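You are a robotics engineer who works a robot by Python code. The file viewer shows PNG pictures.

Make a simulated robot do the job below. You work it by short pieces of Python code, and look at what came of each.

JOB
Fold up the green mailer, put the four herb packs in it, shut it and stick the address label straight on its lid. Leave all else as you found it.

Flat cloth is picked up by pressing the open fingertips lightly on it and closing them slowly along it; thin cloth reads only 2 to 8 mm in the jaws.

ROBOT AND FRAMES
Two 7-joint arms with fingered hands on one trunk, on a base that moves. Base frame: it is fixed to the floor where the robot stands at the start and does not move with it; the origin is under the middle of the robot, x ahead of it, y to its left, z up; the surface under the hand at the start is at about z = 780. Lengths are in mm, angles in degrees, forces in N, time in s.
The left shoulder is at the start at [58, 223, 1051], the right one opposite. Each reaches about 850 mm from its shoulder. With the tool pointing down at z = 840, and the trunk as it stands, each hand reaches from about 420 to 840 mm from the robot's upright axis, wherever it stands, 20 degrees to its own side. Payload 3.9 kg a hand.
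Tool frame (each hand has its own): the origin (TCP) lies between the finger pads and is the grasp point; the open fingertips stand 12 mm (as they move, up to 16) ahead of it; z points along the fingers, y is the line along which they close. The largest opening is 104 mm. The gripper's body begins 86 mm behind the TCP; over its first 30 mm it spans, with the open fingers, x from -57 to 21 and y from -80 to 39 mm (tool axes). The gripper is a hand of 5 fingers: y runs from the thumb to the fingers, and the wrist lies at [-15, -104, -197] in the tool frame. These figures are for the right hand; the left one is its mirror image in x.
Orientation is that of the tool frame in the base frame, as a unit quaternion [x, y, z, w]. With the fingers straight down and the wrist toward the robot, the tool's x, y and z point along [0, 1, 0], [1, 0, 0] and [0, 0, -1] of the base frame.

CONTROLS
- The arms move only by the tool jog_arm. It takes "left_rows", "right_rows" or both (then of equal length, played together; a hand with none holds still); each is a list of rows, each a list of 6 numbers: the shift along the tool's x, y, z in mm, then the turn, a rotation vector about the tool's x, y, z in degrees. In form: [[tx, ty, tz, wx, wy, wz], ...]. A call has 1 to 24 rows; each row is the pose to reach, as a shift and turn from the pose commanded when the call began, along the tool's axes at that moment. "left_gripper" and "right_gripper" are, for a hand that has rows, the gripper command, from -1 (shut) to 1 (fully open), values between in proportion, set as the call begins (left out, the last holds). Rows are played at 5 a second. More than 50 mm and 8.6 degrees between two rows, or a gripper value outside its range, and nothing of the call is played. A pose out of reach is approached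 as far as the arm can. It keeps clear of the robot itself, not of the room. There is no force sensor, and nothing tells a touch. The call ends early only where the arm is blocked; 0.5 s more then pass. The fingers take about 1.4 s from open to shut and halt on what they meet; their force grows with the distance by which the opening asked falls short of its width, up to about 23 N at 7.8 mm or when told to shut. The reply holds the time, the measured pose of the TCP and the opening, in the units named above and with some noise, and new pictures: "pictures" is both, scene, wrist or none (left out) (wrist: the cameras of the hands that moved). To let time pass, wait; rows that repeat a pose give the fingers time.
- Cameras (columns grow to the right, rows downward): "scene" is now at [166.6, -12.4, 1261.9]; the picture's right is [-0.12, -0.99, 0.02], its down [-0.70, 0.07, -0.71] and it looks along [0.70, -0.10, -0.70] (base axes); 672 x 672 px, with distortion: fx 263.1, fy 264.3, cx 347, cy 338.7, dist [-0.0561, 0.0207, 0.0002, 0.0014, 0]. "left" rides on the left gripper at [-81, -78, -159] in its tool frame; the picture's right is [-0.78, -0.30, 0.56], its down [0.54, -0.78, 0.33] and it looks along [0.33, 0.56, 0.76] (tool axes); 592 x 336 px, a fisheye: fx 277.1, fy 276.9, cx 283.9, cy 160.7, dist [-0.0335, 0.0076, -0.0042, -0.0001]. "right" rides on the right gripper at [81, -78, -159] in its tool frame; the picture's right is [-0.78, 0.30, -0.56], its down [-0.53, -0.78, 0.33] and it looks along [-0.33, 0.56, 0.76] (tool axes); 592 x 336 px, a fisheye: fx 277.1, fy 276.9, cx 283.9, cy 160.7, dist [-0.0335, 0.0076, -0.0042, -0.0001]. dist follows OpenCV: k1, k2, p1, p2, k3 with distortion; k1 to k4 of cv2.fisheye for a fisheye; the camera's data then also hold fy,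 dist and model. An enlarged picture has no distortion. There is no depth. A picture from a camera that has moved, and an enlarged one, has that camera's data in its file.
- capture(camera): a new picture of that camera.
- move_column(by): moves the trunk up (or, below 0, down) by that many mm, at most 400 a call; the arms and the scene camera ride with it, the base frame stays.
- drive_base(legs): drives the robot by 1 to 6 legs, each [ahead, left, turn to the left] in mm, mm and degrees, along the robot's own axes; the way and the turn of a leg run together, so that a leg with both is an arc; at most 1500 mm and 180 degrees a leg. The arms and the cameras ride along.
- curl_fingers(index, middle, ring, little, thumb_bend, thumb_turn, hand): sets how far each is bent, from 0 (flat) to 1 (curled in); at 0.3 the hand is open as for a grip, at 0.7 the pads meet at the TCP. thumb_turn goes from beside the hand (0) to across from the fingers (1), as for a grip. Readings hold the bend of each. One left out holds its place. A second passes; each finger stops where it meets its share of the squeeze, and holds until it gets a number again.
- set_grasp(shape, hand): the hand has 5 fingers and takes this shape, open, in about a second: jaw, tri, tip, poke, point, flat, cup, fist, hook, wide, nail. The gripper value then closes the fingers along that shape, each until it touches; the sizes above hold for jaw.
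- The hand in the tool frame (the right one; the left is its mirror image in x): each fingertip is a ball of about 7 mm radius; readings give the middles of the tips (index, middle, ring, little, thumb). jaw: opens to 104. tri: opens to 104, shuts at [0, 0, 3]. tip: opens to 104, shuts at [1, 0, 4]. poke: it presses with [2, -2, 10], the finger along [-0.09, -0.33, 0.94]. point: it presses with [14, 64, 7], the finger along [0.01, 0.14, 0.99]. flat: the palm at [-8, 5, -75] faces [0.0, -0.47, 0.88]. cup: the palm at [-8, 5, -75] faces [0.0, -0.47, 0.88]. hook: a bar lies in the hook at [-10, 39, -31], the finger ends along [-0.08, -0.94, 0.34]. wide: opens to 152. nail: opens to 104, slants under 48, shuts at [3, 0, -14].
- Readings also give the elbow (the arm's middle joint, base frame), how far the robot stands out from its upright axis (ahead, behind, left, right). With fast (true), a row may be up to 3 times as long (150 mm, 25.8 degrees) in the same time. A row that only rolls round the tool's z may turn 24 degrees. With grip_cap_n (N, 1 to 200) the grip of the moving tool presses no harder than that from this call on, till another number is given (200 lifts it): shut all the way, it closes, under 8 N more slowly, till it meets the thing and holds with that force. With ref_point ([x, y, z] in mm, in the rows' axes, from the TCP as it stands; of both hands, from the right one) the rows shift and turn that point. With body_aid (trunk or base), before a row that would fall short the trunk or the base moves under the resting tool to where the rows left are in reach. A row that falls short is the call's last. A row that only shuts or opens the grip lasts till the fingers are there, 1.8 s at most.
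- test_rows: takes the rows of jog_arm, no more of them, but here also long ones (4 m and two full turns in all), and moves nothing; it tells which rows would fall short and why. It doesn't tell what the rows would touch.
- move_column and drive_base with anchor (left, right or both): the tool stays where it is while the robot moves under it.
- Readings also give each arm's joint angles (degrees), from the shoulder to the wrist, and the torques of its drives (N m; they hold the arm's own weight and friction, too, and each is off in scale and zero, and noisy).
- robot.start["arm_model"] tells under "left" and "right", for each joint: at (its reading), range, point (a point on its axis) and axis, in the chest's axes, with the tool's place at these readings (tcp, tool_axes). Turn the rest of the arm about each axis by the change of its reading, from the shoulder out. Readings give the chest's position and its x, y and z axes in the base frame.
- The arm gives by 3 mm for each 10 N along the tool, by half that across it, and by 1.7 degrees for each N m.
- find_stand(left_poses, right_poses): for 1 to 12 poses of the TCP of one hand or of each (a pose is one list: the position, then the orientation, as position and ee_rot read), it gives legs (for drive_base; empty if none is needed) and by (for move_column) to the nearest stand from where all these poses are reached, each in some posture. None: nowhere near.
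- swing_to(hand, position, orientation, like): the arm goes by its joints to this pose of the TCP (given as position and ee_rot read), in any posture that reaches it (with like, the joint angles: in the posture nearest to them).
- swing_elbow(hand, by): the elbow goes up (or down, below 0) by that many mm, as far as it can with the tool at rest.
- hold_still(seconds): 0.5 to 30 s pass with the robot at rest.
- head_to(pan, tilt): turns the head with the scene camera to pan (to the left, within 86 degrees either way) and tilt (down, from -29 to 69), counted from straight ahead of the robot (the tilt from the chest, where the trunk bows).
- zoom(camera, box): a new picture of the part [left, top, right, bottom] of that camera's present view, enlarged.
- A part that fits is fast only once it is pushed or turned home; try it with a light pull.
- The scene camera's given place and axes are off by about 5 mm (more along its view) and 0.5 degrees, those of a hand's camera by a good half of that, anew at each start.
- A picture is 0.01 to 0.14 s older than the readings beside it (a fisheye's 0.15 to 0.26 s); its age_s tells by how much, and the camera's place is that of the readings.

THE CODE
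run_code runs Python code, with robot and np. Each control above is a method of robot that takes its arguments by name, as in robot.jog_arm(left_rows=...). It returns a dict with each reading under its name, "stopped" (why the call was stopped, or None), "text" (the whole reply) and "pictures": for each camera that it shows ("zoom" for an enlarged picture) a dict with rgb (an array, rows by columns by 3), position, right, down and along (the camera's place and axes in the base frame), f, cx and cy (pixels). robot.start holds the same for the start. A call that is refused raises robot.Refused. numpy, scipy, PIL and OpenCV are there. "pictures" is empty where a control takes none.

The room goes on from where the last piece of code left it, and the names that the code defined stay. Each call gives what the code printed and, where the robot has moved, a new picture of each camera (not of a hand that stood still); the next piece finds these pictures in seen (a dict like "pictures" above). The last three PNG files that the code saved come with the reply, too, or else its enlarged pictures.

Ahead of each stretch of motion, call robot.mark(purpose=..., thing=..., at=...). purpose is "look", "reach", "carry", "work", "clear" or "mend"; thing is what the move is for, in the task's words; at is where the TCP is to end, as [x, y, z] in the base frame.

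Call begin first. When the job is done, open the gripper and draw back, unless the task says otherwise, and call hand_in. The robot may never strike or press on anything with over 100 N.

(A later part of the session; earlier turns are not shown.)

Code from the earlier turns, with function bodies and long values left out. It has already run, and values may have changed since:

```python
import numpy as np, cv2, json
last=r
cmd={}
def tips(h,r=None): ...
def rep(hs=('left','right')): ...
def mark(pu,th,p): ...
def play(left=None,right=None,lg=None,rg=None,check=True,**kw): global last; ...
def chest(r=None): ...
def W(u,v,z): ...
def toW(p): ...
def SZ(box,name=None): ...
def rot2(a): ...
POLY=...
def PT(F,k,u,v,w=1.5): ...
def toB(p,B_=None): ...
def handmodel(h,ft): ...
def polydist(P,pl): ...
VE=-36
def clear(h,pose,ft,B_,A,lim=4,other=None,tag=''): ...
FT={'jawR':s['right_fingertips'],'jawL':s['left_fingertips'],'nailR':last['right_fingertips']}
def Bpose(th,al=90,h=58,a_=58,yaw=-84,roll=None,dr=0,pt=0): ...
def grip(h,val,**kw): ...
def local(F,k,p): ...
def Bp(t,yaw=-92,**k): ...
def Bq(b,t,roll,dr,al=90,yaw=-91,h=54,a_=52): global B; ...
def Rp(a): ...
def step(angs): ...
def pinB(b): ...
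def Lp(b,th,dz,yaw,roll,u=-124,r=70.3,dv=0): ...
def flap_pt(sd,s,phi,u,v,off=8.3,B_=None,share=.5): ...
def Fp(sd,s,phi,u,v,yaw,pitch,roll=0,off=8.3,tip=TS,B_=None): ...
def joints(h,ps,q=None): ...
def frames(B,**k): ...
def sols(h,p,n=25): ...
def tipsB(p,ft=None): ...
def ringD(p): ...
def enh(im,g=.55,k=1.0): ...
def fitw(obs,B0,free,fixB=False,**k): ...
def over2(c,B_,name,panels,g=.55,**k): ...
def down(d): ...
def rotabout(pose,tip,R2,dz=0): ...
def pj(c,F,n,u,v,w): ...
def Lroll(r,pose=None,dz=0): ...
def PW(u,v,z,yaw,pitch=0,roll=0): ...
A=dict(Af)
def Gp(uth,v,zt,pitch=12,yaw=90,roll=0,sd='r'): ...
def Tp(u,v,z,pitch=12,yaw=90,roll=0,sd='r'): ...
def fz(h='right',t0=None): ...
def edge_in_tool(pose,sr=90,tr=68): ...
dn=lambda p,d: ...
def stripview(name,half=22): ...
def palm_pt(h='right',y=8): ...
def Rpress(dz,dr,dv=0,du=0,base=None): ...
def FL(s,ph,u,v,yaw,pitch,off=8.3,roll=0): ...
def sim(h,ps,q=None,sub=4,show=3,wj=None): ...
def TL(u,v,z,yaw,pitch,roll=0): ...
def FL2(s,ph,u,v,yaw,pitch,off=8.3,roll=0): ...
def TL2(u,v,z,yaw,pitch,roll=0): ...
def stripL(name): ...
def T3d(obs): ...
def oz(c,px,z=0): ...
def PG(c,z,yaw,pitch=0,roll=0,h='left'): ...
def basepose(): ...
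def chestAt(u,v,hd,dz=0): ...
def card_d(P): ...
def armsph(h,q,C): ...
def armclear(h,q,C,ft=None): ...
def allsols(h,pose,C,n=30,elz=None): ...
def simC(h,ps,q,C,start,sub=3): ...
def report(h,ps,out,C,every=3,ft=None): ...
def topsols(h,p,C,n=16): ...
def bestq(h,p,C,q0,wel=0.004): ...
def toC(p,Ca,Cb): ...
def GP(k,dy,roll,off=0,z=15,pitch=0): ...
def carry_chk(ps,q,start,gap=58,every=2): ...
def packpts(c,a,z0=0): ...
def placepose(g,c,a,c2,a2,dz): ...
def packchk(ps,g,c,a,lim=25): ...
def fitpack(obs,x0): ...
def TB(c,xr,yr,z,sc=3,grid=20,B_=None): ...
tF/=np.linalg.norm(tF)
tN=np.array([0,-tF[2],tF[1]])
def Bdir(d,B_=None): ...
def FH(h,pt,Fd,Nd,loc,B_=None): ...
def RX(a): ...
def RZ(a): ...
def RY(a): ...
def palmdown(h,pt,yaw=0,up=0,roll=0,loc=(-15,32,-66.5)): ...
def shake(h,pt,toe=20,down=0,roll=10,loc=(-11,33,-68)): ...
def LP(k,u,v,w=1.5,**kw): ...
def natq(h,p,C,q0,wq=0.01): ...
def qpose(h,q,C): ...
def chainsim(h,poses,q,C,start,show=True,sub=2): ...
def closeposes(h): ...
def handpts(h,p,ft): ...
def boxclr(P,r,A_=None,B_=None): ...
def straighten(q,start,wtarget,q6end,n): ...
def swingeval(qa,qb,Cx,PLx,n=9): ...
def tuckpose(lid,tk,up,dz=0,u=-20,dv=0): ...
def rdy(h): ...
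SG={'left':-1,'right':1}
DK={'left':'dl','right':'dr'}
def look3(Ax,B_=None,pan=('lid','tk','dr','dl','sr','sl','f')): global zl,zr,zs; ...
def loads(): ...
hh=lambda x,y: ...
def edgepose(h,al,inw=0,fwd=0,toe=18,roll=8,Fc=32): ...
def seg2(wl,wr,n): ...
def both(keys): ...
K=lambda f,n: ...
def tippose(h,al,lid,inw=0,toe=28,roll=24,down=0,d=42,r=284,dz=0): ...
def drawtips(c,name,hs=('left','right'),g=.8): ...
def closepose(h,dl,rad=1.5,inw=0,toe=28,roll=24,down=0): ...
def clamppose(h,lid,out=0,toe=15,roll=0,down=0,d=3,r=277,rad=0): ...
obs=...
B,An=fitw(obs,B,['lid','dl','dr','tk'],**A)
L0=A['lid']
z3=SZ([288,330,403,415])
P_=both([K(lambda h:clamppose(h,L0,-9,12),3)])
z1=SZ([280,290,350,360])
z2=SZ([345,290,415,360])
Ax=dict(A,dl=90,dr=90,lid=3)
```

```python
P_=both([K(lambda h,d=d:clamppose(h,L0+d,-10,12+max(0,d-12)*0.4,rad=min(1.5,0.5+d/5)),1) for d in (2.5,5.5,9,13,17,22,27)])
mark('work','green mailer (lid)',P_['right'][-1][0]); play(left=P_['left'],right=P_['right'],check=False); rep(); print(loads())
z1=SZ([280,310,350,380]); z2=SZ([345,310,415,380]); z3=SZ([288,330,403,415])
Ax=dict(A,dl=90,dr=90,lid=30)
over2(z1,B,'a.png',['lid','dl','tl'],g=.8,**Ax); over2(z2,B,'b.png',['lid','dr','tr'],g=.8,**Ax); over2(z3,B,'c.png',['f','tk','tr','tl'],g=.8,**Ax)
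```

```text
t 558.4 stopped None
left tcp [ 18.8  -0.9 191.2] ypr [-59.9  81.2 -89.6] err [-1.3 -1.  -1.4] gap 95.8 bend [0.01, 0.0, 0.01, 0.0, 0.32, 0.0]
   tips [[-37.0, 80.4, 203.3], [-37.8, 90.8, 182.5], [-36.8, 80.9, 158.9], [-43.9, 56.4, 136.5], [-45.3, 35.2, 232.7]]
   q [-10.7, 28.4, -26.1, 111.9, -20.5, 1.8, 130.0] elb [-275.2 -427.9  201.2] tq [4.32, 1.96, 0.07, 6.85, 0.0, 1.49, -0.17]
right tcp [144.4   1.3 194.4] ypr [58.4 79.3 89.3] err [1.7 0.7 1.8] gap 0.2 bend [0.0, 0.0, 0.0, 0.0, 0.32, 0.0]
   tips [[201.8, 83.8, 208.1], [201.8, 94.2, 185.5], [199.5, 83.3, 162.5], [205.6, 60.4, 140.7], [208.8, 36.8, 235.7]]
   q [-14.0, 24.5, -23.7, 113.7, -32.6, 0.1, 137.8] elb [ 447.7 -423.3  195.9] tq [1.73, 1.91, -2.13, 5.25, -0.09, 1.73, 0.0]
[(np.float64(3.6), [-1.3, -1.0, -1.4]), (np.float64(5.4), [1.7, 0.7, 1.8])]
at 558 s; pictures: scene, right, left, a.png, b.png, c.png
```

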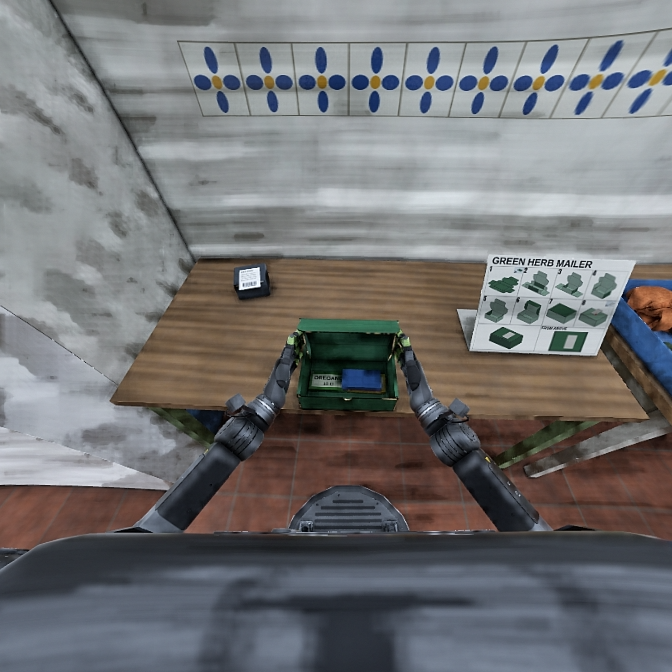

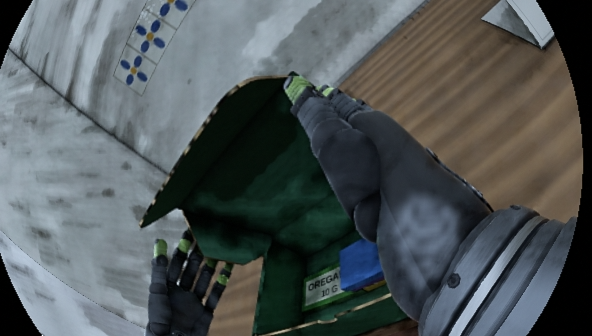

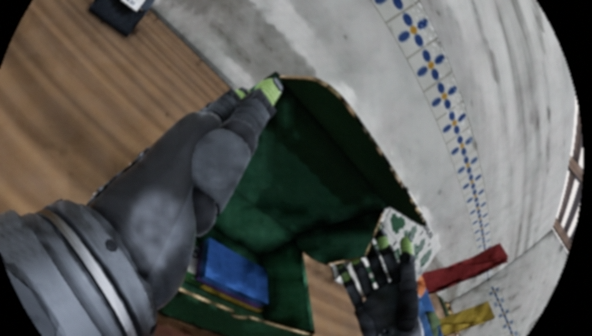

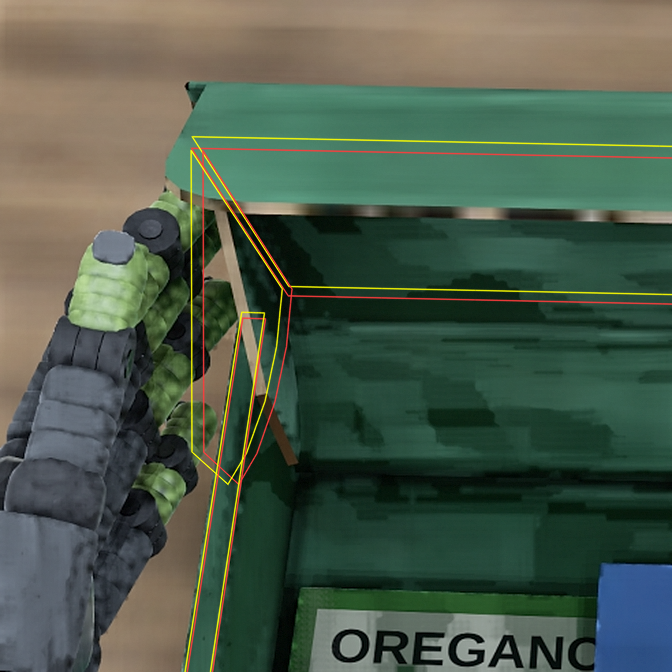

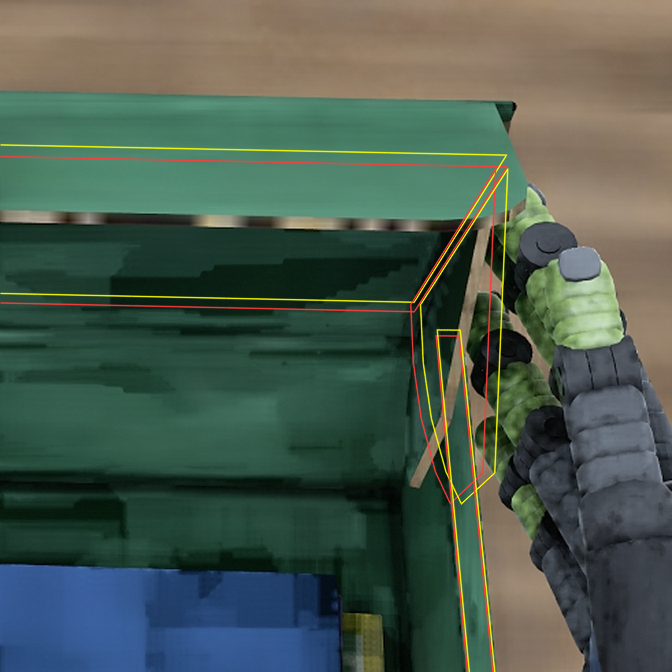

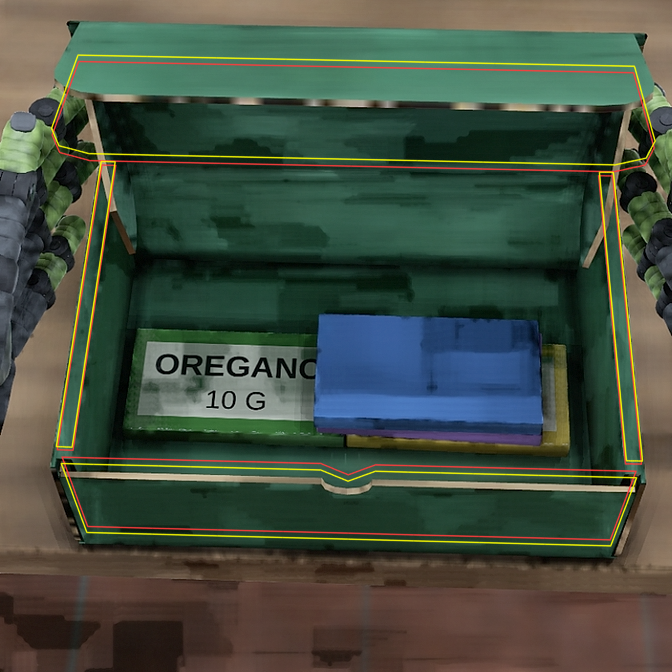

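```python
obs=[(z1,'dl',-188,289,1.5,(262,395)),(z1,'dl',-188,236,1.5,(293,463)),(z2,'dr',188,289,1.5,(446,413)),(z2,'dr',188,236,1.5,(414,487)),(z3,'f',-126,-162.5,0,(60,476)),(z3,'f',126,-162.5,0,(634,491)),(z3,'f',-126,-81.5,0,(84,543)),(z3,'f',126,-81.5,0,(612,557)),(z1,'lid',-117.5,323,0,(187,83)),(z2,'lid',117.5,323,0,(515,103)),(z1,'tk',-96,397,1.5,(217,206)),(z2,'tk',96,397,1.5,(470,224))]
Bn,An=fitw(obs,B,['lid','dl','dr','tk'],**dict(A,lid=24,dl=105,dr=103))
F=frames(Bn,**An)['lid']
for h in SG: print(h,[[round(abs(x[0]),1),round(x[1]-162),round(x[2]-1.5)] for x in (tips(h)-F[:3,3])@F[:3,:3]])
print([PT(frames(Bn,**An),'dr',u,v).round(1) for u,v in ((135,169),(155,184),(175,210))])
look3(An,Bn)
```

```text
B [81.2 51.6  0.1] {'lid': 23.2, 'dl': 104.1, 'dr': 99.9, 'tk': 44.7} res mm [1.1 1.4 2.3 2.  0.6 1.4 0.4 0.5 0.5 0.7 1.  0.9]
left [[np.float64(118.1), 134, 21], [np.float64(118.9), 111, 17], [np.float64(118.0), 92, 34], [np.float64(125.2), 78, 64], [np.float64(126.5), 176, 55]]
right [[np.float64(120.7), 138, 17], [np.float64(120.7), 113, 14], [np.float64(118.4), 95, 31], [np.float64(124.4), 81, 59], [np.float64(127.5), 178, 53]]
[array([193.8, 121.3,  82.6]), array([190.4,  98. ,  91. ]), array([187. ,  71.3, 109.8])]
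at 558 s; pictures: a.png, b.png, c.png
```

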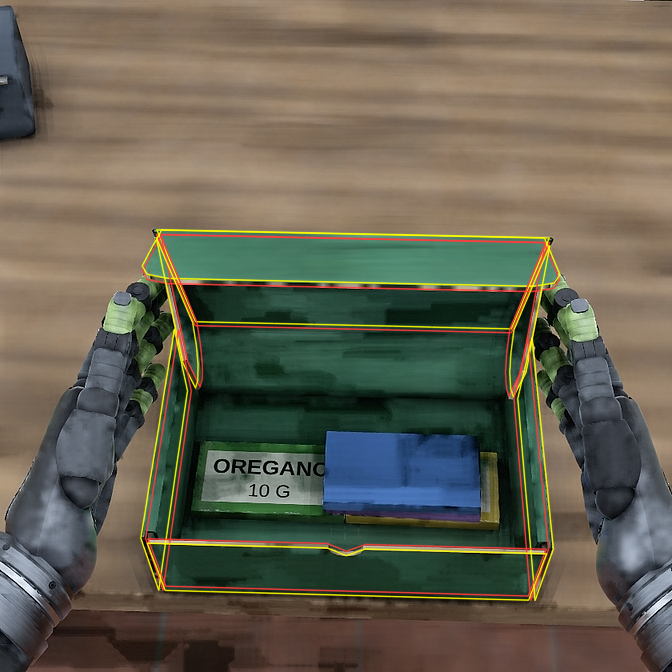

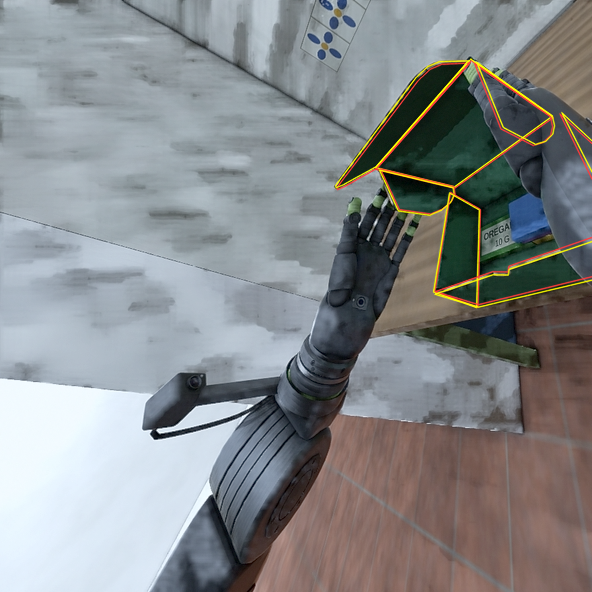

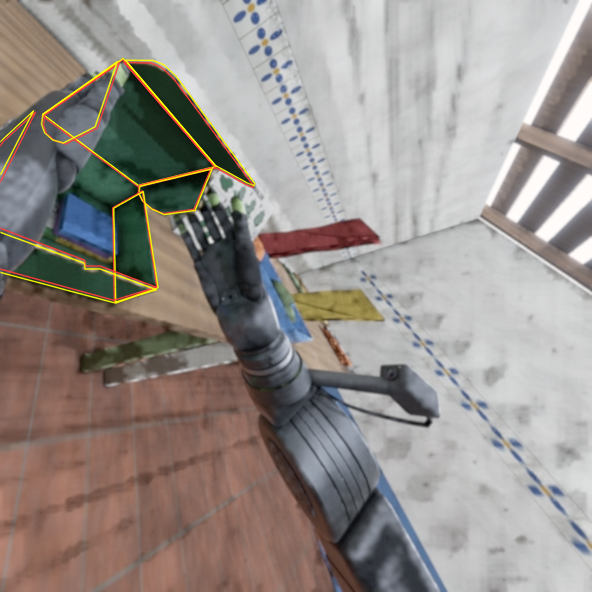

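```python
B=Bn; A.update(An); HG=LP('lid',0,162)
tip0={h:toB(toW(cmd[h][0]+cmd[h][1]@(np.array([-11.*SG[h],0,0])+tF*71.5-tN*80.7)))[0] for h in SG}; print(tip0,HG)
def closepose(h,dl,rad=1,inw=0,toe=18,roll=0,down=0):
    sg=SG[h]; t0=tip0[h]; rel=t0[1:]-HG[1:]; n=np.linalg.norm(rel); rel=rot2(dl)@rel*(n-rad)/n
    return shake(h,[t0[0]-sg*inw,*(HG[1:]+rel)],toe,down,roll,loc=(-11,71.5,-80.7))
for d,toe,roll in ((18,25,6),(28,29,9),(38,30,10)):
    for h in SG:
        p=closepose(h,d,1,-6,toe,roll); clear(h,p,FT['flat'+h[0].upper()],B,dict(A,lid=A['lid']+d,dl=92,dr=92),lim=5,tag=f'{h} {d}')
P_=both([K(lambda h,d=d:closepose(h,d,min(1.5,d/4),0,18+d*0.39,d/3),1) for d in (3,7.5,12.5,18)])
mark('work','green mailer (lid)',P_['right'][-1][0]); play(left=P_['left'],right=P_['right'],check=False); rep(); print(loads())
look3(dict(A,lid=A['lid']+18))
```

```text
{'left': array([-116.1,   41.5,  181.6]), 'right': array([115.9,  41.8, 181.6])} [ 0.  89.4 81.6]
left 18 middleT-dl:-1 indexT-dl:-1 middleD-dl:1 ringT-dl:3 indexD-dl:3 middleM-dl:4
right 18 middleT-dr:-3 indexT-dr:-2 middleD-dr:-1 indexD-dr:2 ringT-dr:2 middleM-dr:2 indexT-lid:5 ringD-dr:5
left 28 middleT-dl:-1 indexT-dl:-1 thumbD-tk:-1 thumbP-tk:-1 middleD-dl:1 indexT-lid:3 indexD-dl:3 ringT-dl:4 middleM-dl:5
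right 28 middleT-dr:-3 indexT-dr:-2 thumbD-tk:-1 thumbP-tk:-1 middleD-dr:-0 indexT-lid:1 indexD-dr:2 middleM-dr:3 ringT-dr:4
left 38 thumbD-tk:-4 thumbP-tk:-4 indexT-dl:-2 middleT-dl:-1 indexT-lid:0 middleD-dl:1 indexD-dl:3 littleT-sl:3 littleT-tl:4
right 38 thumbD-tk:-4 thumbP-tk:-4 middleT-dr:-3 indexT-dr:-2 indexT-lid:-1 middleD-dr:-0 littleT-sr:1 indexD-dr:2 littleT-tr:2
t 560.8 stopped None
left tcp [  9.3 -33.9 163.3] ypr [-25.6  38.7 -83.8] err [ 0.4 -0.1  0. ] gap 95.8 bend [0.01, 0.0, 0.0, 0.0, 0.32, 0.0]
   tips [[-34.2, 52.8, 184.1], [-35.2, 66.3, 162.1], [-38.4, 56.3, 138.4], [-49.5, 33.7, 116.6], [-44.8, 9.1, 211.9]]
   q [-12.2, 34.8, -27.0, 109.3, -26.7, 11.1, 134.0] elb [-305.4 -435.1  222.1] tq [5.62, 4.96, 3.32, 6.09, 0.06, 0.87, -0.17]
right tcp [152.9 -32.  164.1] ypr [26.4 39.3 83.9] err [-0.9  1.1  0.7] gap 96.0 bend [0.0, 0.0, 0.01, 0.0, 0.32, 0.0]
   tips [[197.6, 55.4, 184.4], [197.7, 67.8, 163.4], [196.8, 57.5, 139.8], [209.9, 36.8, 117.7], [207.7, 10.5, 212.1]]
   q [-16.8, 29.6, -22.8, 111.3, -39.2, 9.6, 141.8] elb [ 474.5 -434.4  211. ] tq [2.44, 3.26, 1.92, 5.21, -0.02, 0.75, -0.1]
[(np.float64(1.0), [0.4, -0.1, 0.0]), (np.float64(1.2), [-0.9, 1.1, 0.7])]
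at 561 s; pictures: scene, right, left, a.png, b.png, c.png
```

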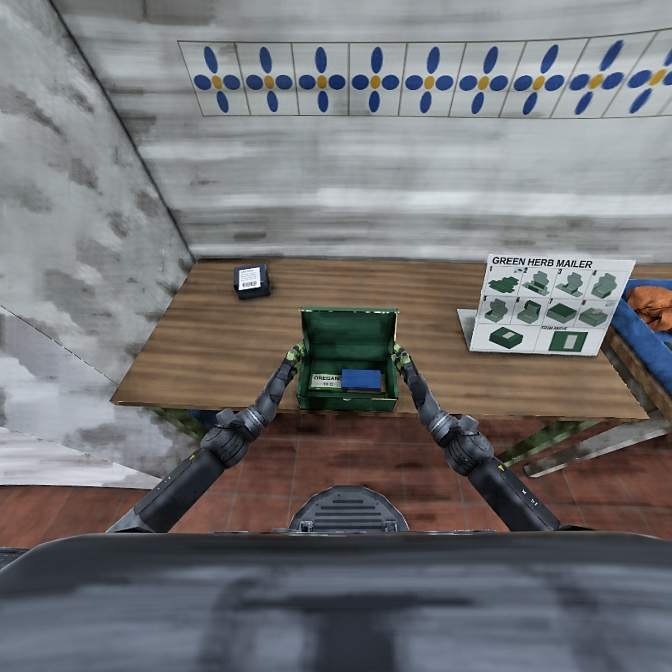

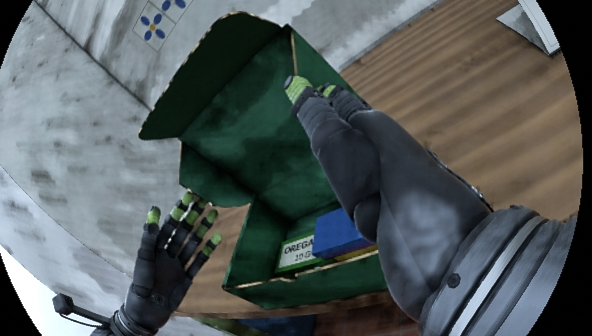

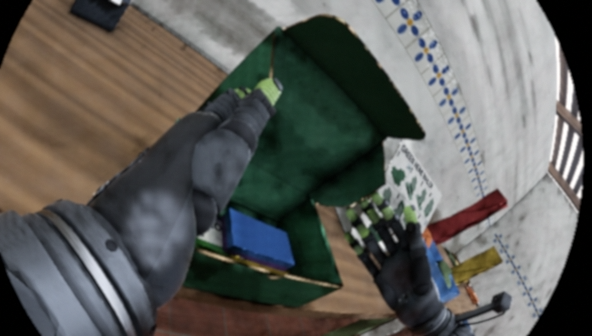

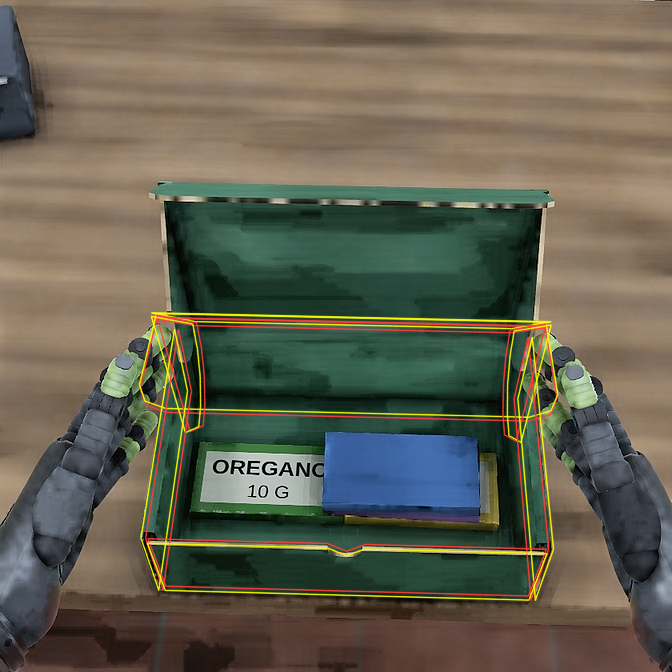

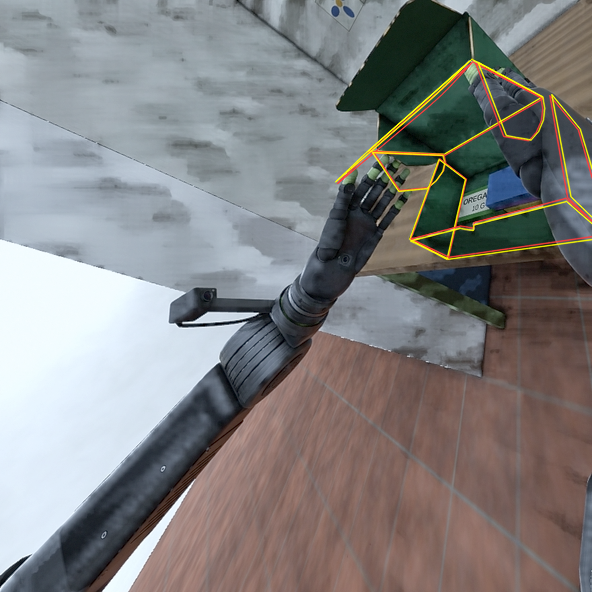

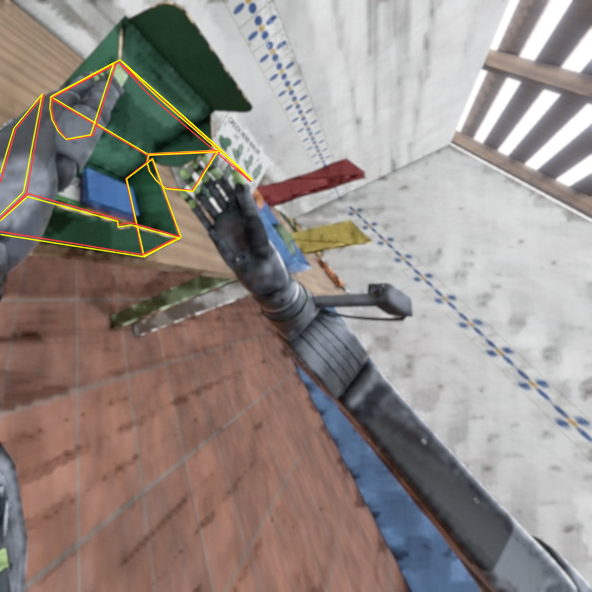

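```python
A.update(lid=11,dl=54,dr=54)
def kpose(h,lid,out=0,toe=17,roll=4,down=0,d=-19,r=277,rad=0,dv=0,dz=0):
    sg=SG[h]; p=LP('lid',0,r-rad,1.5+d,lid=lid)+[0,dv,dz]; p[0]=sg*(119+7+out)
    return shake(h,p,toe,down,roll,loc=(-11,71.5,-80.7))
for h in SG:
    ft=FT['flat'+h[0].upper()]
    for al,o in ((54,36),(54,30),(75,3),(92,-4),(92,-6)): clear(h,kpose(h,11,o),ft,B,dict(A,**{DK[h]:al}),lim=7,tag=f'{h} a{al} o{o}')
    for lid,toe in ((25,19),(35,23),(45,27),(55,30),(62,30)): clear(h,kpose(h,lid,-7,toe),ft,B,dict(A,lid=lid,**{DK[h]:92}),lim=5,tag=f'{h} lid{lid}')
P_=both([K(lambda h:(cmd[h][0]+Bdir((SG[h]*24,10,4)),cmd[h][1]),3),K(lambda h:kpose(h,11,58,22,5,d=35,r=270),3),K(lambda h:kpose(h,11,42),3)])
mark('mend','green mailer (lid)',P_['right'][-1][0]); play(left=P_['left'],right=P_['right'],check=False); rep()
z1=SZ([275,290,345,360],'a.png'); z2=SZ([350,290,420,360],'b.png'); z3=SZ([288,330,403,415],'c.png')
```

```text
left a54 o36 
left a54 o30 middleP-dl:5 ringP-dl:6
left a75 o3 middleP-dl:4 ringP-dl:4 ringM-dl:5 littleT-dl:6 middleM-dl:6 ringD-dl:6
left a92 o-4 middleM-dl:1 middleD-dl:1 ringD-dl:1 indexD-dl:1 middleM-lid:2 middleD-lid:2 indexD-lid:2 ringD-lid:2 ringM-dl:3
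left a92 o-6 middleM-dl:-1 middleD-dl:-1 ringD-dl:-1 indexD-dl:-1 middleM-lid:-0 middleD-lid:-0 indexD-lid:0 ringD-lid:0 ringM-dl:1
left lid25 thumbD-tk:-4 ringT-dl:-2 ringD-dl:-2 middleM-dl:-1 middleD-dl:-1 ringT-lid:-1 middleM-lid:-0 middleD-lid:-0 ringD-lid:0
left lid35 thumbD-tk:-10 thumbP-tk:-10 ringT-dl:-2 ringT-lid:-1 ringD-dl:-0 middleM-dl:0 middleD-dl:0 middleM-lid:1 middleD-lid:1
left lid45 ringT-dl:-2 thumbP-tk:-1 ringT-lid:-0 thenar-tk:0 ringD-dl:1 middleM-dl:3 middleD-dl:3 middleM-lid:3 middleD-lid:3
left lid55 ringT-dl:-1 ringT-lid:0 ringD-dl:2 ringD-lid:4 middleM-dl:5 middleD-dl:5 middleM-lid:5 middleD-lid:5
left lid62 ringT-dl:-1 ringT-lid:0 ringD-dl:2 ringD-lid:4
right a54 o36 
right a54 o30 middleP-dr:5 ringP-dr:6
right a75 o3 littleT-dr:3 middleP-dr:4 ringP-dr:4 littleD-dr:5 middleM-dr:5 ringM-dr:5 middleD-dr:6 ringD-dr:6 littleM-dr:7
right a92 o-4 middleM-dr:-0 middleD-dr:-0 indexD-dr:0 ringD-dr:1 middleM-lid:1 middleD-lid:1 indexD-lid:1 ringD-lid:2 ringM-dr:2
right a92 o-6 middleM-dr:-2 middleD-dr:-2 indexD-dr:-1 ringD-dr:-1 middleM-lid:-1 middleD-lid:-1 indexD-lid:-1 ringD-lid:0 ringM-dr:0
right lid25 thumbD-tk:-4 middleM-dr:-2 middleD-dr:-2 ringD-dr:-2 middleM-lid:-1 middleD-lid:-1 ringT-dr:-1 ringT-lid:-1 ringD-lid:-0
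right lid35 thumbD-tk:-10 thumbP-tk:-10 ringT-dr:-2 ringT-lid:-1 ringD-dr:-1 middleM-dr:-0 middleD-dr:-0 middleM-lid:0 middleD-lid:0
right lid45 ringT-dr:-2 ringT-lid:-1 thumbP-tk:-1 thenar-tk:0 ringD-dr:0 middleM-dr:2 middleD-dr:2 middleM-lid:2 middleD-lid:2
right lid55 ringT-dr:-2 ringT-lid:-0 ringD-dr:1 ringD-lid:4 middleM-dr:4 middleD-dr:4 middleM-lid:4 middleD-lid:4 ringM-dr:5
right lid62 ringT-dr:-2 ringT-lid:-0 ringD-dr:1 ringD-lid:4 ringM-dr:5
t 564.1 stopped None
left tcp [-28.2  57.3 203.8] ypr [-18.9  39.9 -85.6] err [1.8 0.6 0.6] gap 95.8 bend [0.0, 0.0, 0.0, 0.0, 0.32, 0.0]
   tips [[-83.7, 137.5, 222.3], [-85.7, 148.6, 199.0], [-86.9, 139.9, 176.5], [-94.2, 115.9, 154.6], [-89.0, 92.9, 250.3]]
   q [0.3, 36.7, -28.1, 106.1, -20.1, 2.5, 137.9] elb [-317.3 -380.   226.1] tq [9.31, 6.98, 4.79, 6.04, 0.0, 0.84, -0.18]
right tcp [193.6  55.8 202.9] ypr [19.5 40.1 85.7] err [ 1.2 -1.4 -0.3] gap 0.0 bend [0.0, 0.0, 0.01, 0.0, 0.32, 0.0]
   tips [[249.1, 136.6, 218.8], [250.0, 148.6, 198.2], [248.4, 138.4, 176.2], [257.9, 115.9, 154.1], [255.0, 91.0, 248.8]]
   q [-4.4, 34.3, -24.4, 109.1, -31.5, -0.1, 146.1] elb [ 496.1 -373.6  216.9] tq [5.11, 5.17, 3.97, 5.24, -0.13, 0.66, -0.13]
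at 564 s; pictures: scene, right, left, a.png, b.png, c.png
```

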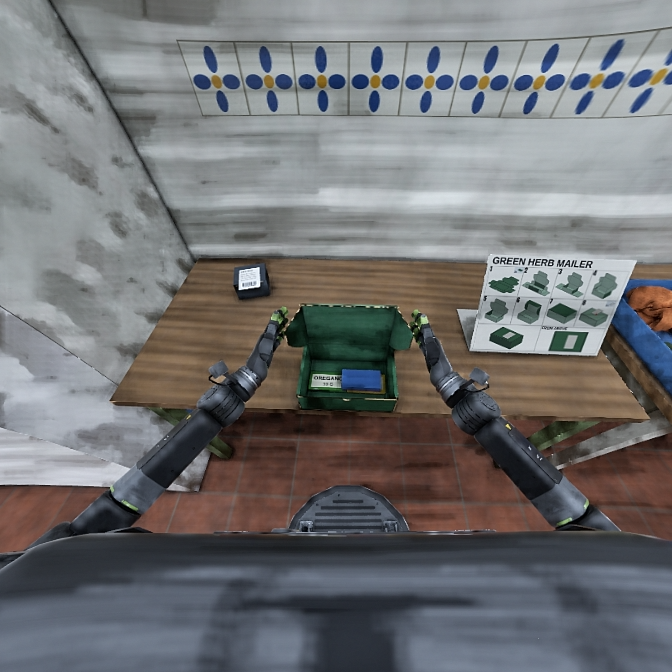

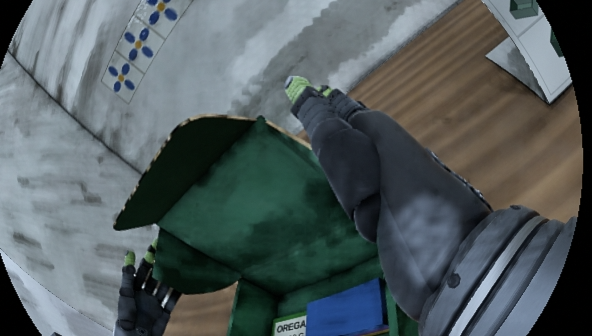

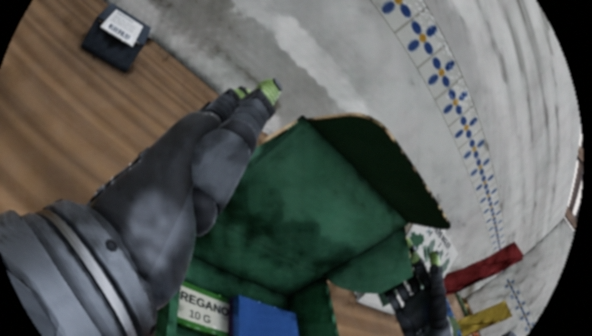

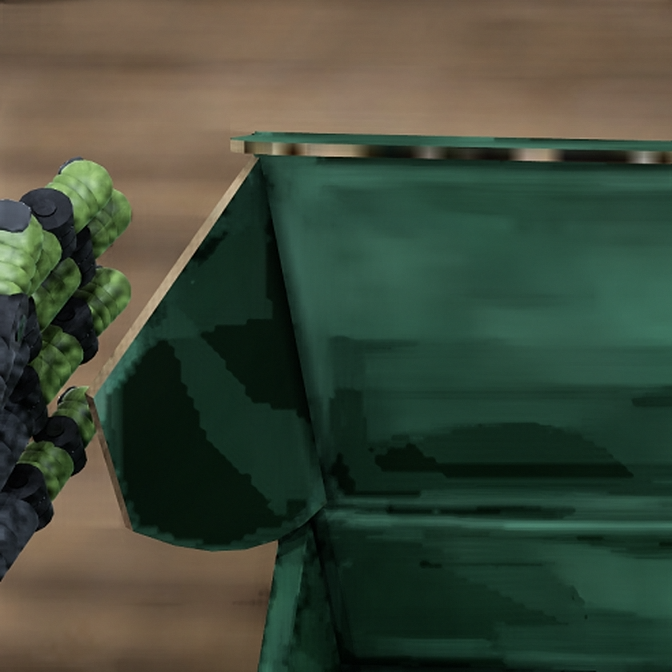

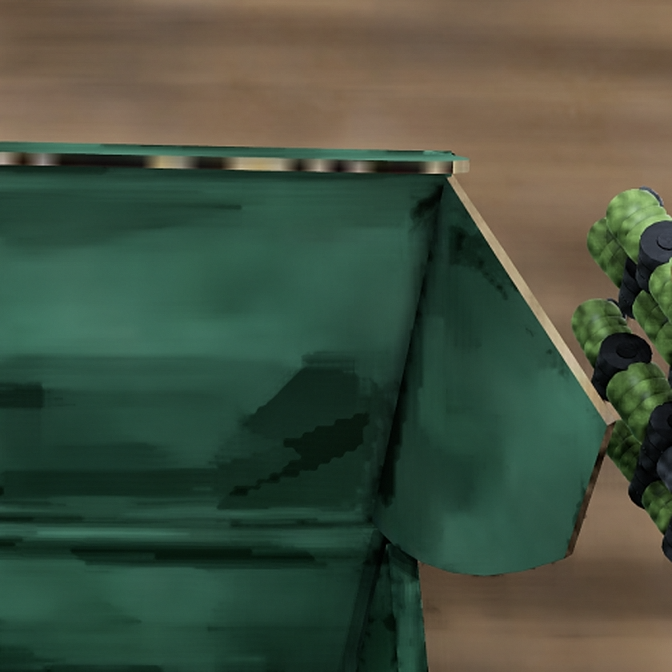

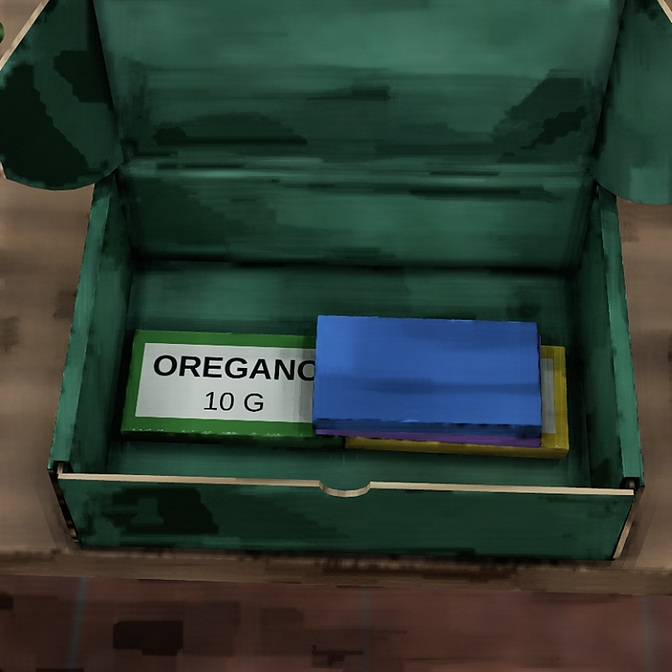

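```python
obs=[(z1,'dl',-188,289,3,(94,398)),(z1,'dl',-188,236,3,(133,531)),(z2,'dr',188,289,3,(607,427)),(z2,'dr',188,236,3,(566,558)),(z3,'f',-126,-162.5,0,(59,478)),(z3,'f',126,-162.5,0,(633,494)),(z3,'f',-126,-81.5,0,(83,545)),(z3,'f',126,-81.5,0,(612,559)),(z1,'lid',-116,316,3,(260,160)),(z2,'lid',116,316,3,(446,178)),(z1,'tk',-110,388,1.5,(237,146)),(z2,'tk',110,388,1.5,(463,166))]
B,An=fitw(obs,B,['lid','dl','dr','tk'],**A); A.update(An); L0=A['lid']
sched=[(L0,17,0),(20,18,-12),(30,20,-20),(40,23,-26),(50,26,-28),(60,28,-26)]
for h in SG:
    ft=FT['flat'+h[0].upper()]
    for lid,toe,dn in sched: clear(h,kpose(h,lid,-5,toe,4,dn),ft,B,dict(A,lid=lid,**{DK[h]:92}),lim=10,tag=f'{h} lid{lid}') if h=='right' else None
    chainsim(h,[kpose(h,lid,-17,toe,4,dn,dv=30) for lid,toe,dn in sched],np.array(last[h+'_joint angles']),chest(),cmd[h])
def clr2(h,p,Bx,Ax,ft,panels):
    S,N=handmodel(h,ft);P=toW(p[0]+S[:,:3]@p[1].T);F=frames(Bx,**Ax);o={}
    for k in panels:
        if k=='table': d=np.hypot(np.maximum(P[:,2],0),np.maximum(VE-P[:,1],0))-S[:,3]
        else:
            Q=(P-F[k][:3,3])@F[k][:3,:3]; d=np.hypot(polydist(Q[:,:2],POLY[k]),np.maximum(abs(Q[:,2]-1.5)-1.5,0))-S[:,3]
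        o[k]=(str(N[d.argmin()]),round(d.min()))
    return o
for lid,toe,dn in sched: print(lid,clr2('right',kpose('right',lid,-5,toe,4,dn,dv=30),B+[0,30,0],dict(A,lid=lid,dr=92),FT['flatR'],['tk','sr','f','table']))
```

```text
B [81.  51.1  0.1] {'lid': 7.6, 'dl': 56.0, 'dr': 55.2, 'tk': 45.1} res mm [1.  2.9 0.3 3.2 0.8 1.8 0.3 0.8 0.8 0.5 1.2 1.3]
   [ 29.  93. 203.] [10, 29, -36, 100, -21, -2, 137] el [-280. -331.  209.] mg 34 err 0.0 minq6 0 step 5
   [ 27.  68. 184.] [0, 18, -23, 93, -27, 18, 124] el [-226. -374.  181.] mg 35 err 0.0 minq6 2 step 10
   [ 24.  49. 167.] [-2, 15, -19, 86, -27, 33, 116] el [-206. -383.  175.] mg 38 err 0.0 minq6 18 step 7
   [ 19.  31. 149.] [-1, 14, -17, 80, -27, 44, 110] el [-202. -382.  174.] mg 37 err 0.0 minq6 33 step 12
   [ 14.  13. 135.] [-2, 15, -17, 77, -27, 50, 109] el [-210. -385.  176.] mg 37 err 0.0 minq6 44 step 6
   [ 10.  -5. 124.] [-4, 17, -18, 78, -27, 50, 110] el [-221. -397.  179.] mg 38 err 0.0 minq6 50 step 2
right lid7.6 middleM-dr:-1 middleD-dr:-1 indexD-dr:-1 middleM-lid:-0 middleD-lid:-0 ringD-dr:0 indexD-lid:0 indexT-lid:1 ringD-lid:1
right lid20 middleM-dr:-1 middleD-dr:-1 indexD-dr:-1 middleM-lid:0 middleD-lid:0 ringD-dr:0 indexD-lid:1 indexT-lid:1 ringD-lid:1
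right lid30 middleM-dr:-0 middleD-dr:-0 indexD-dr:0 ringD-dr:1 middleM-lid:1 middleD-lid:1 indexD-lid:1 ringD-lid:2 indexT-lid:2
right lid40 middleM-dr:1 middleD-dr:1 ringD-dr:1 middleM-lid:2 middleD-lid:2 indexD-dr:2 ringD-lid:3 indexD-lid:3 ringT-lid:3
right lid50 middleM-dr:2 middleD-dr:2 ringT-dr:2 ringD-dr:2 ringT-lid:2 middleM-lid:3 middleD-lid:3 ringD-lid:3 thumbD-tk:4
right lid60 thumbD-tk:-4 thumbP-tk:-4 ringT-dr:0 ringT-lid:1 ringD-dr:3 middleM-dr:3 middleD-dr:3 middleM-lid:4 middleD-lid:4
   [133.  93. 203.] [6, 27, -33, 102, -32, -6, 145] el [ 456. -322.  202.] mg 26 err 0.0 minq6 0 step 6
   [135.  68. 184.] [-4, 13, -17, 95, -38, 18, 130] el [ 386. -376.  173.] mg 27 err 0.0 minq6 6 step 12
   [138.  49. 167.] [-6, 8, -12, 88, -37, 33, 120] el [ 361. -386.  169.] mg 31 err 0.0 minq6 18 step 8
   [143.  31. 149.] [-5, 8, -9, 82, -36, 45, 114] el [ 358. -385.  169.] mg 31 err 0.0 minq6 33 step 12
   [148.  13. 135.] [-6, 9, -9, 80, -36, 50, 112] el [ 366. -388.  170.] mg 31 err 0.0 minq6 45 step 6
   [152.  -5. 124.] [-8, 11, -10, 81, -36, 50, 113] el [ 377. -400.  173.] mg 32 err 0.0 minq6 50 step 2
7.6 {'tk': ('thumbT', 14), 'sr': ('littleD', 63), 'f': ('palm', 80), 'table': ('littleD', 145)}
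20 {'tk': ('thumbT', 14), 'sr': ('palm', 48), 'f': ('palm', 51), 'table': ('wrist', 99)}
30 {'tk': ('thumbT', 13), 'sr': ('palm', 34), 'f': ('palm', 38), 'table': ('wrist', 69)}
40 {'tk': ('thumbD', 10), 'sr': ('palm', 29), 'f': ('palm', 36), 'table': ('wrist', 47)}
50 {'tk': ('thumbD', 4), 'sr': ('palm', 27), 'f': ('palm', 37), 'table': ('wrist', 42)}
60 {'tk': ('thumbP', -4), 'sr': ('littleM', 18), 'f': ('palm', 34), 'table': ('flange', 51)}
at 564 s; pictures: none, as the robot has not moved
```

```python
P_=both([K(lambda h:kpose(h,L0,26),1),K(lambda h:kpose(h,L0,4),3),K(lambda h:kpose(h,L0,-6),3),K(lambda h:kpose(h,L0,-16),4)])
mark('work','green mailer (dust flaps)',P_['right'][-1][0]); play(left=P_['left'],right=P_['right'],check=False); rep(); print(loads())
z1=SZ([280,290,350,360]); z2=SZ([345,290,415,360]); z3=SZ([288,330,403,415])
Ax=dict(A,dl=90,dr=90)
over2(z1,B,'a.png',['lid','dl','tl'],g=.8,**Ax); over2(z2,B,'b.png',['lid','dr','tr'],g=.8,**Ax); over2(z3,B,'c.png',['f','tr','tl'],g=.8,**Ax)
```

```text
t 566.8 stopped None
left tcp [ 24.   65.7 201.2] ypr [-16.1  38.3 -85.7] err [-3.8  2.5 -1.4] gap 0.0 bend [0.0, 0.0, 0.0, 0.0, 0.32, 0.0]
   tips [[-38.1, 146.7, 218.8], [-37.1, 156.5, 196.4], [-38.4, 148.3, 174.0], [-46.7, 124.9, 151.8], [-37.7, 100.1, 247.6]]
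   q [3.0, 29.2, -32.3, 105.6, -21.9, -3.8, 133.7] elb [-275.9 -362.8  202.6] tq [9.0, -0.39, -0.12, 8.33, -0.09, 2.17, -0.37]
right tcp [138.2  66.  202.5] ypr [13.8 35.9 85.3] err [ 4.   2.7 -0.1] gap 0.0 bend [0.0, 0.0, 0.0, 0.0, 0.32, 0.0]
   tips [[200.4, 147.2, 220.9], [197.0, 157.3, 197.8], [201.2, 149.0, 175.8], [206.3, 123.7, 153.4], [200.1, 99.8, 248.7]]
   q [0.1, 27.4, -30.7, 107.8, -32.6, -7.3, 141.7] elb [ 458.9 -350.5  201.5] tq [5.53, -0.24, -1.15, 7.23, -0.23, 2.46, -0.21]
[(np.float64(6.6), [-3.8, 2.5, -1.4]), (np.float64(8.7), [4.0, 2.7, -0.1])]
at 567 s; pictures: scene, right, left, a.png, b.png, c.png
```

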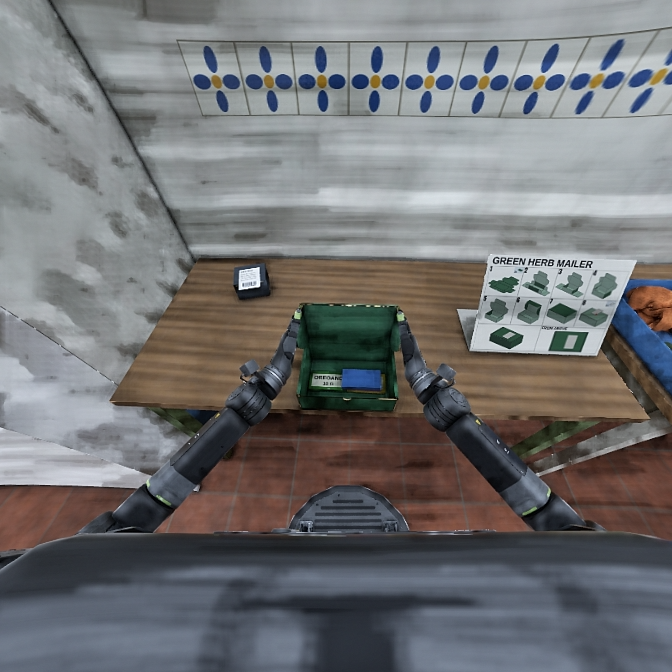

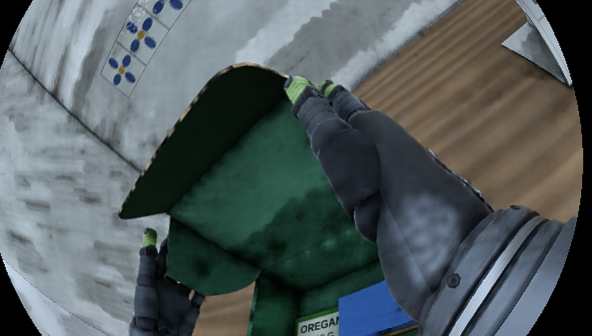

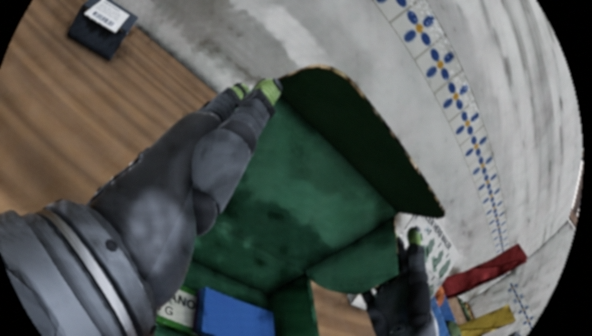

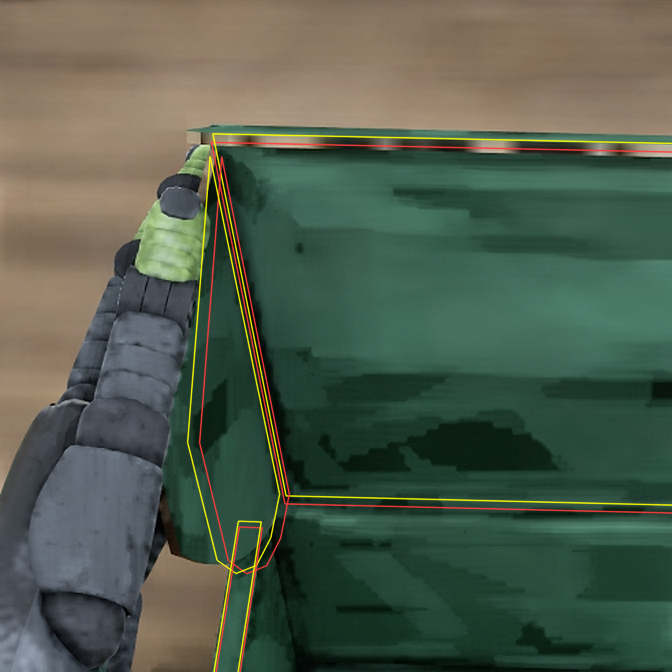

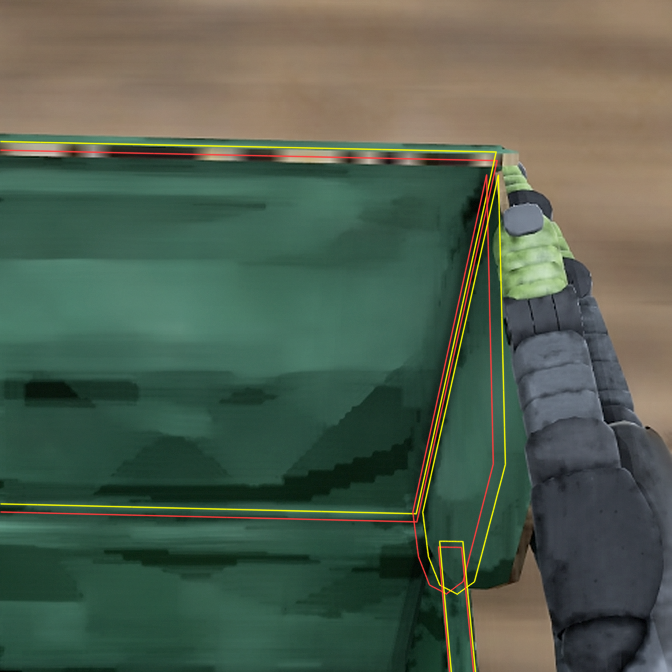

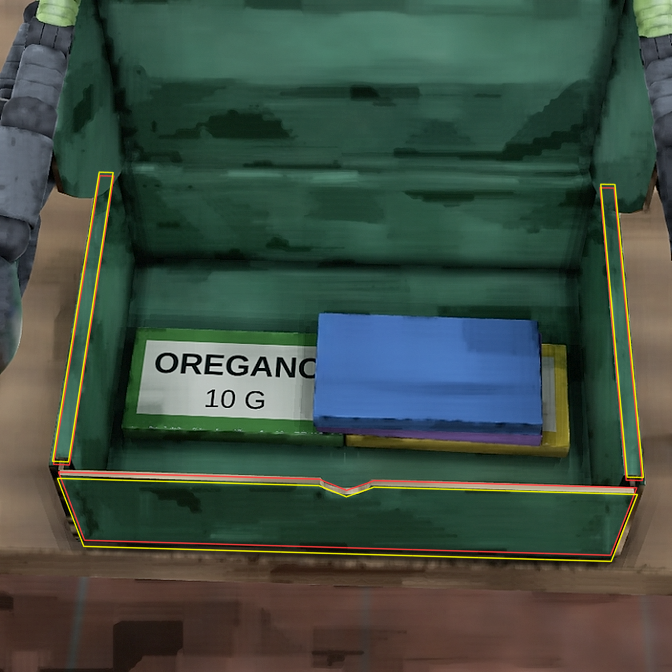

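```python
Ax=dict(A); Ax.update(dl=78,dr=78)
look3(Ax)
rep()
print(loads())
for h in SG: print(h, np.round(tips(h),1))
```

```text
t 566.8 stopped None
left tcp [ 24.   65.7 201.2] ypr [-16.1  38.3 -85.7] err [-3.8  2.5 -1.4] gap 0.0 bend [0.0, 0.0, 0.0, 0.0, 0.32, 0.0]
   tips [[-38.1, 146.7, 218.8], [-37.1, 156.5, 196.4], [-38.4, 148.3, 174.0], [-46.7, 124.9, 151.8], [-37.7, 100.1, 247.6]]
   q [3.0, 29.2, -32.3, 105.6, -21.9, -3.8, 133.7] elb [-275.9 -362.8  202.6] tq [9.0, -0.39, -0.12, 8.33, -0.09, 2.17, -0.37]
right tcp [138.2  66.  202.5] ypr [13.8 35.9 85.3] err [ 4.   2.7 -0.1] gap 0.0 bend [0.0, 0.0, 0.0, 0.0, 0.32, 0.0]
   tips [[200.4, 147.2, 220.9], [197.0, 157.3, 197.8], [201.2, 149.0, 175.8], [206.3, 123.7, 153.4], [200.1, 99.8, 248.7]]
   q [0.1, 27.4, -30.7, 107.8, -32.6, -7.3, 141.7] elb [ 458.9 -350.5  201.5] tq [5.53, -0.24, -1.15, 7.23, -0.23, 2.46, -0.21]
[(np.float64(6.6), [-3.8, 2.5, -1.4]), (np.float64(8.7), [4.0, 2.7, -0.1])]
left [[-38.1 146.7 218.8]
 [-37.1 156.5 196.4]
 [-38.4 148.3 174. ]
 [-46.7 124.9 151.8]
 [-37.7 100.1 247.6]]
right [[200.4 147.2 220.9]
 [197.  157.3 197.8]
 [201.2 149.  175.8]
 [206.3 123.7 153.4]
 [200.1  99.8 248.7]]
at 567 s; pictures: a.png, b.png, c.png
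```

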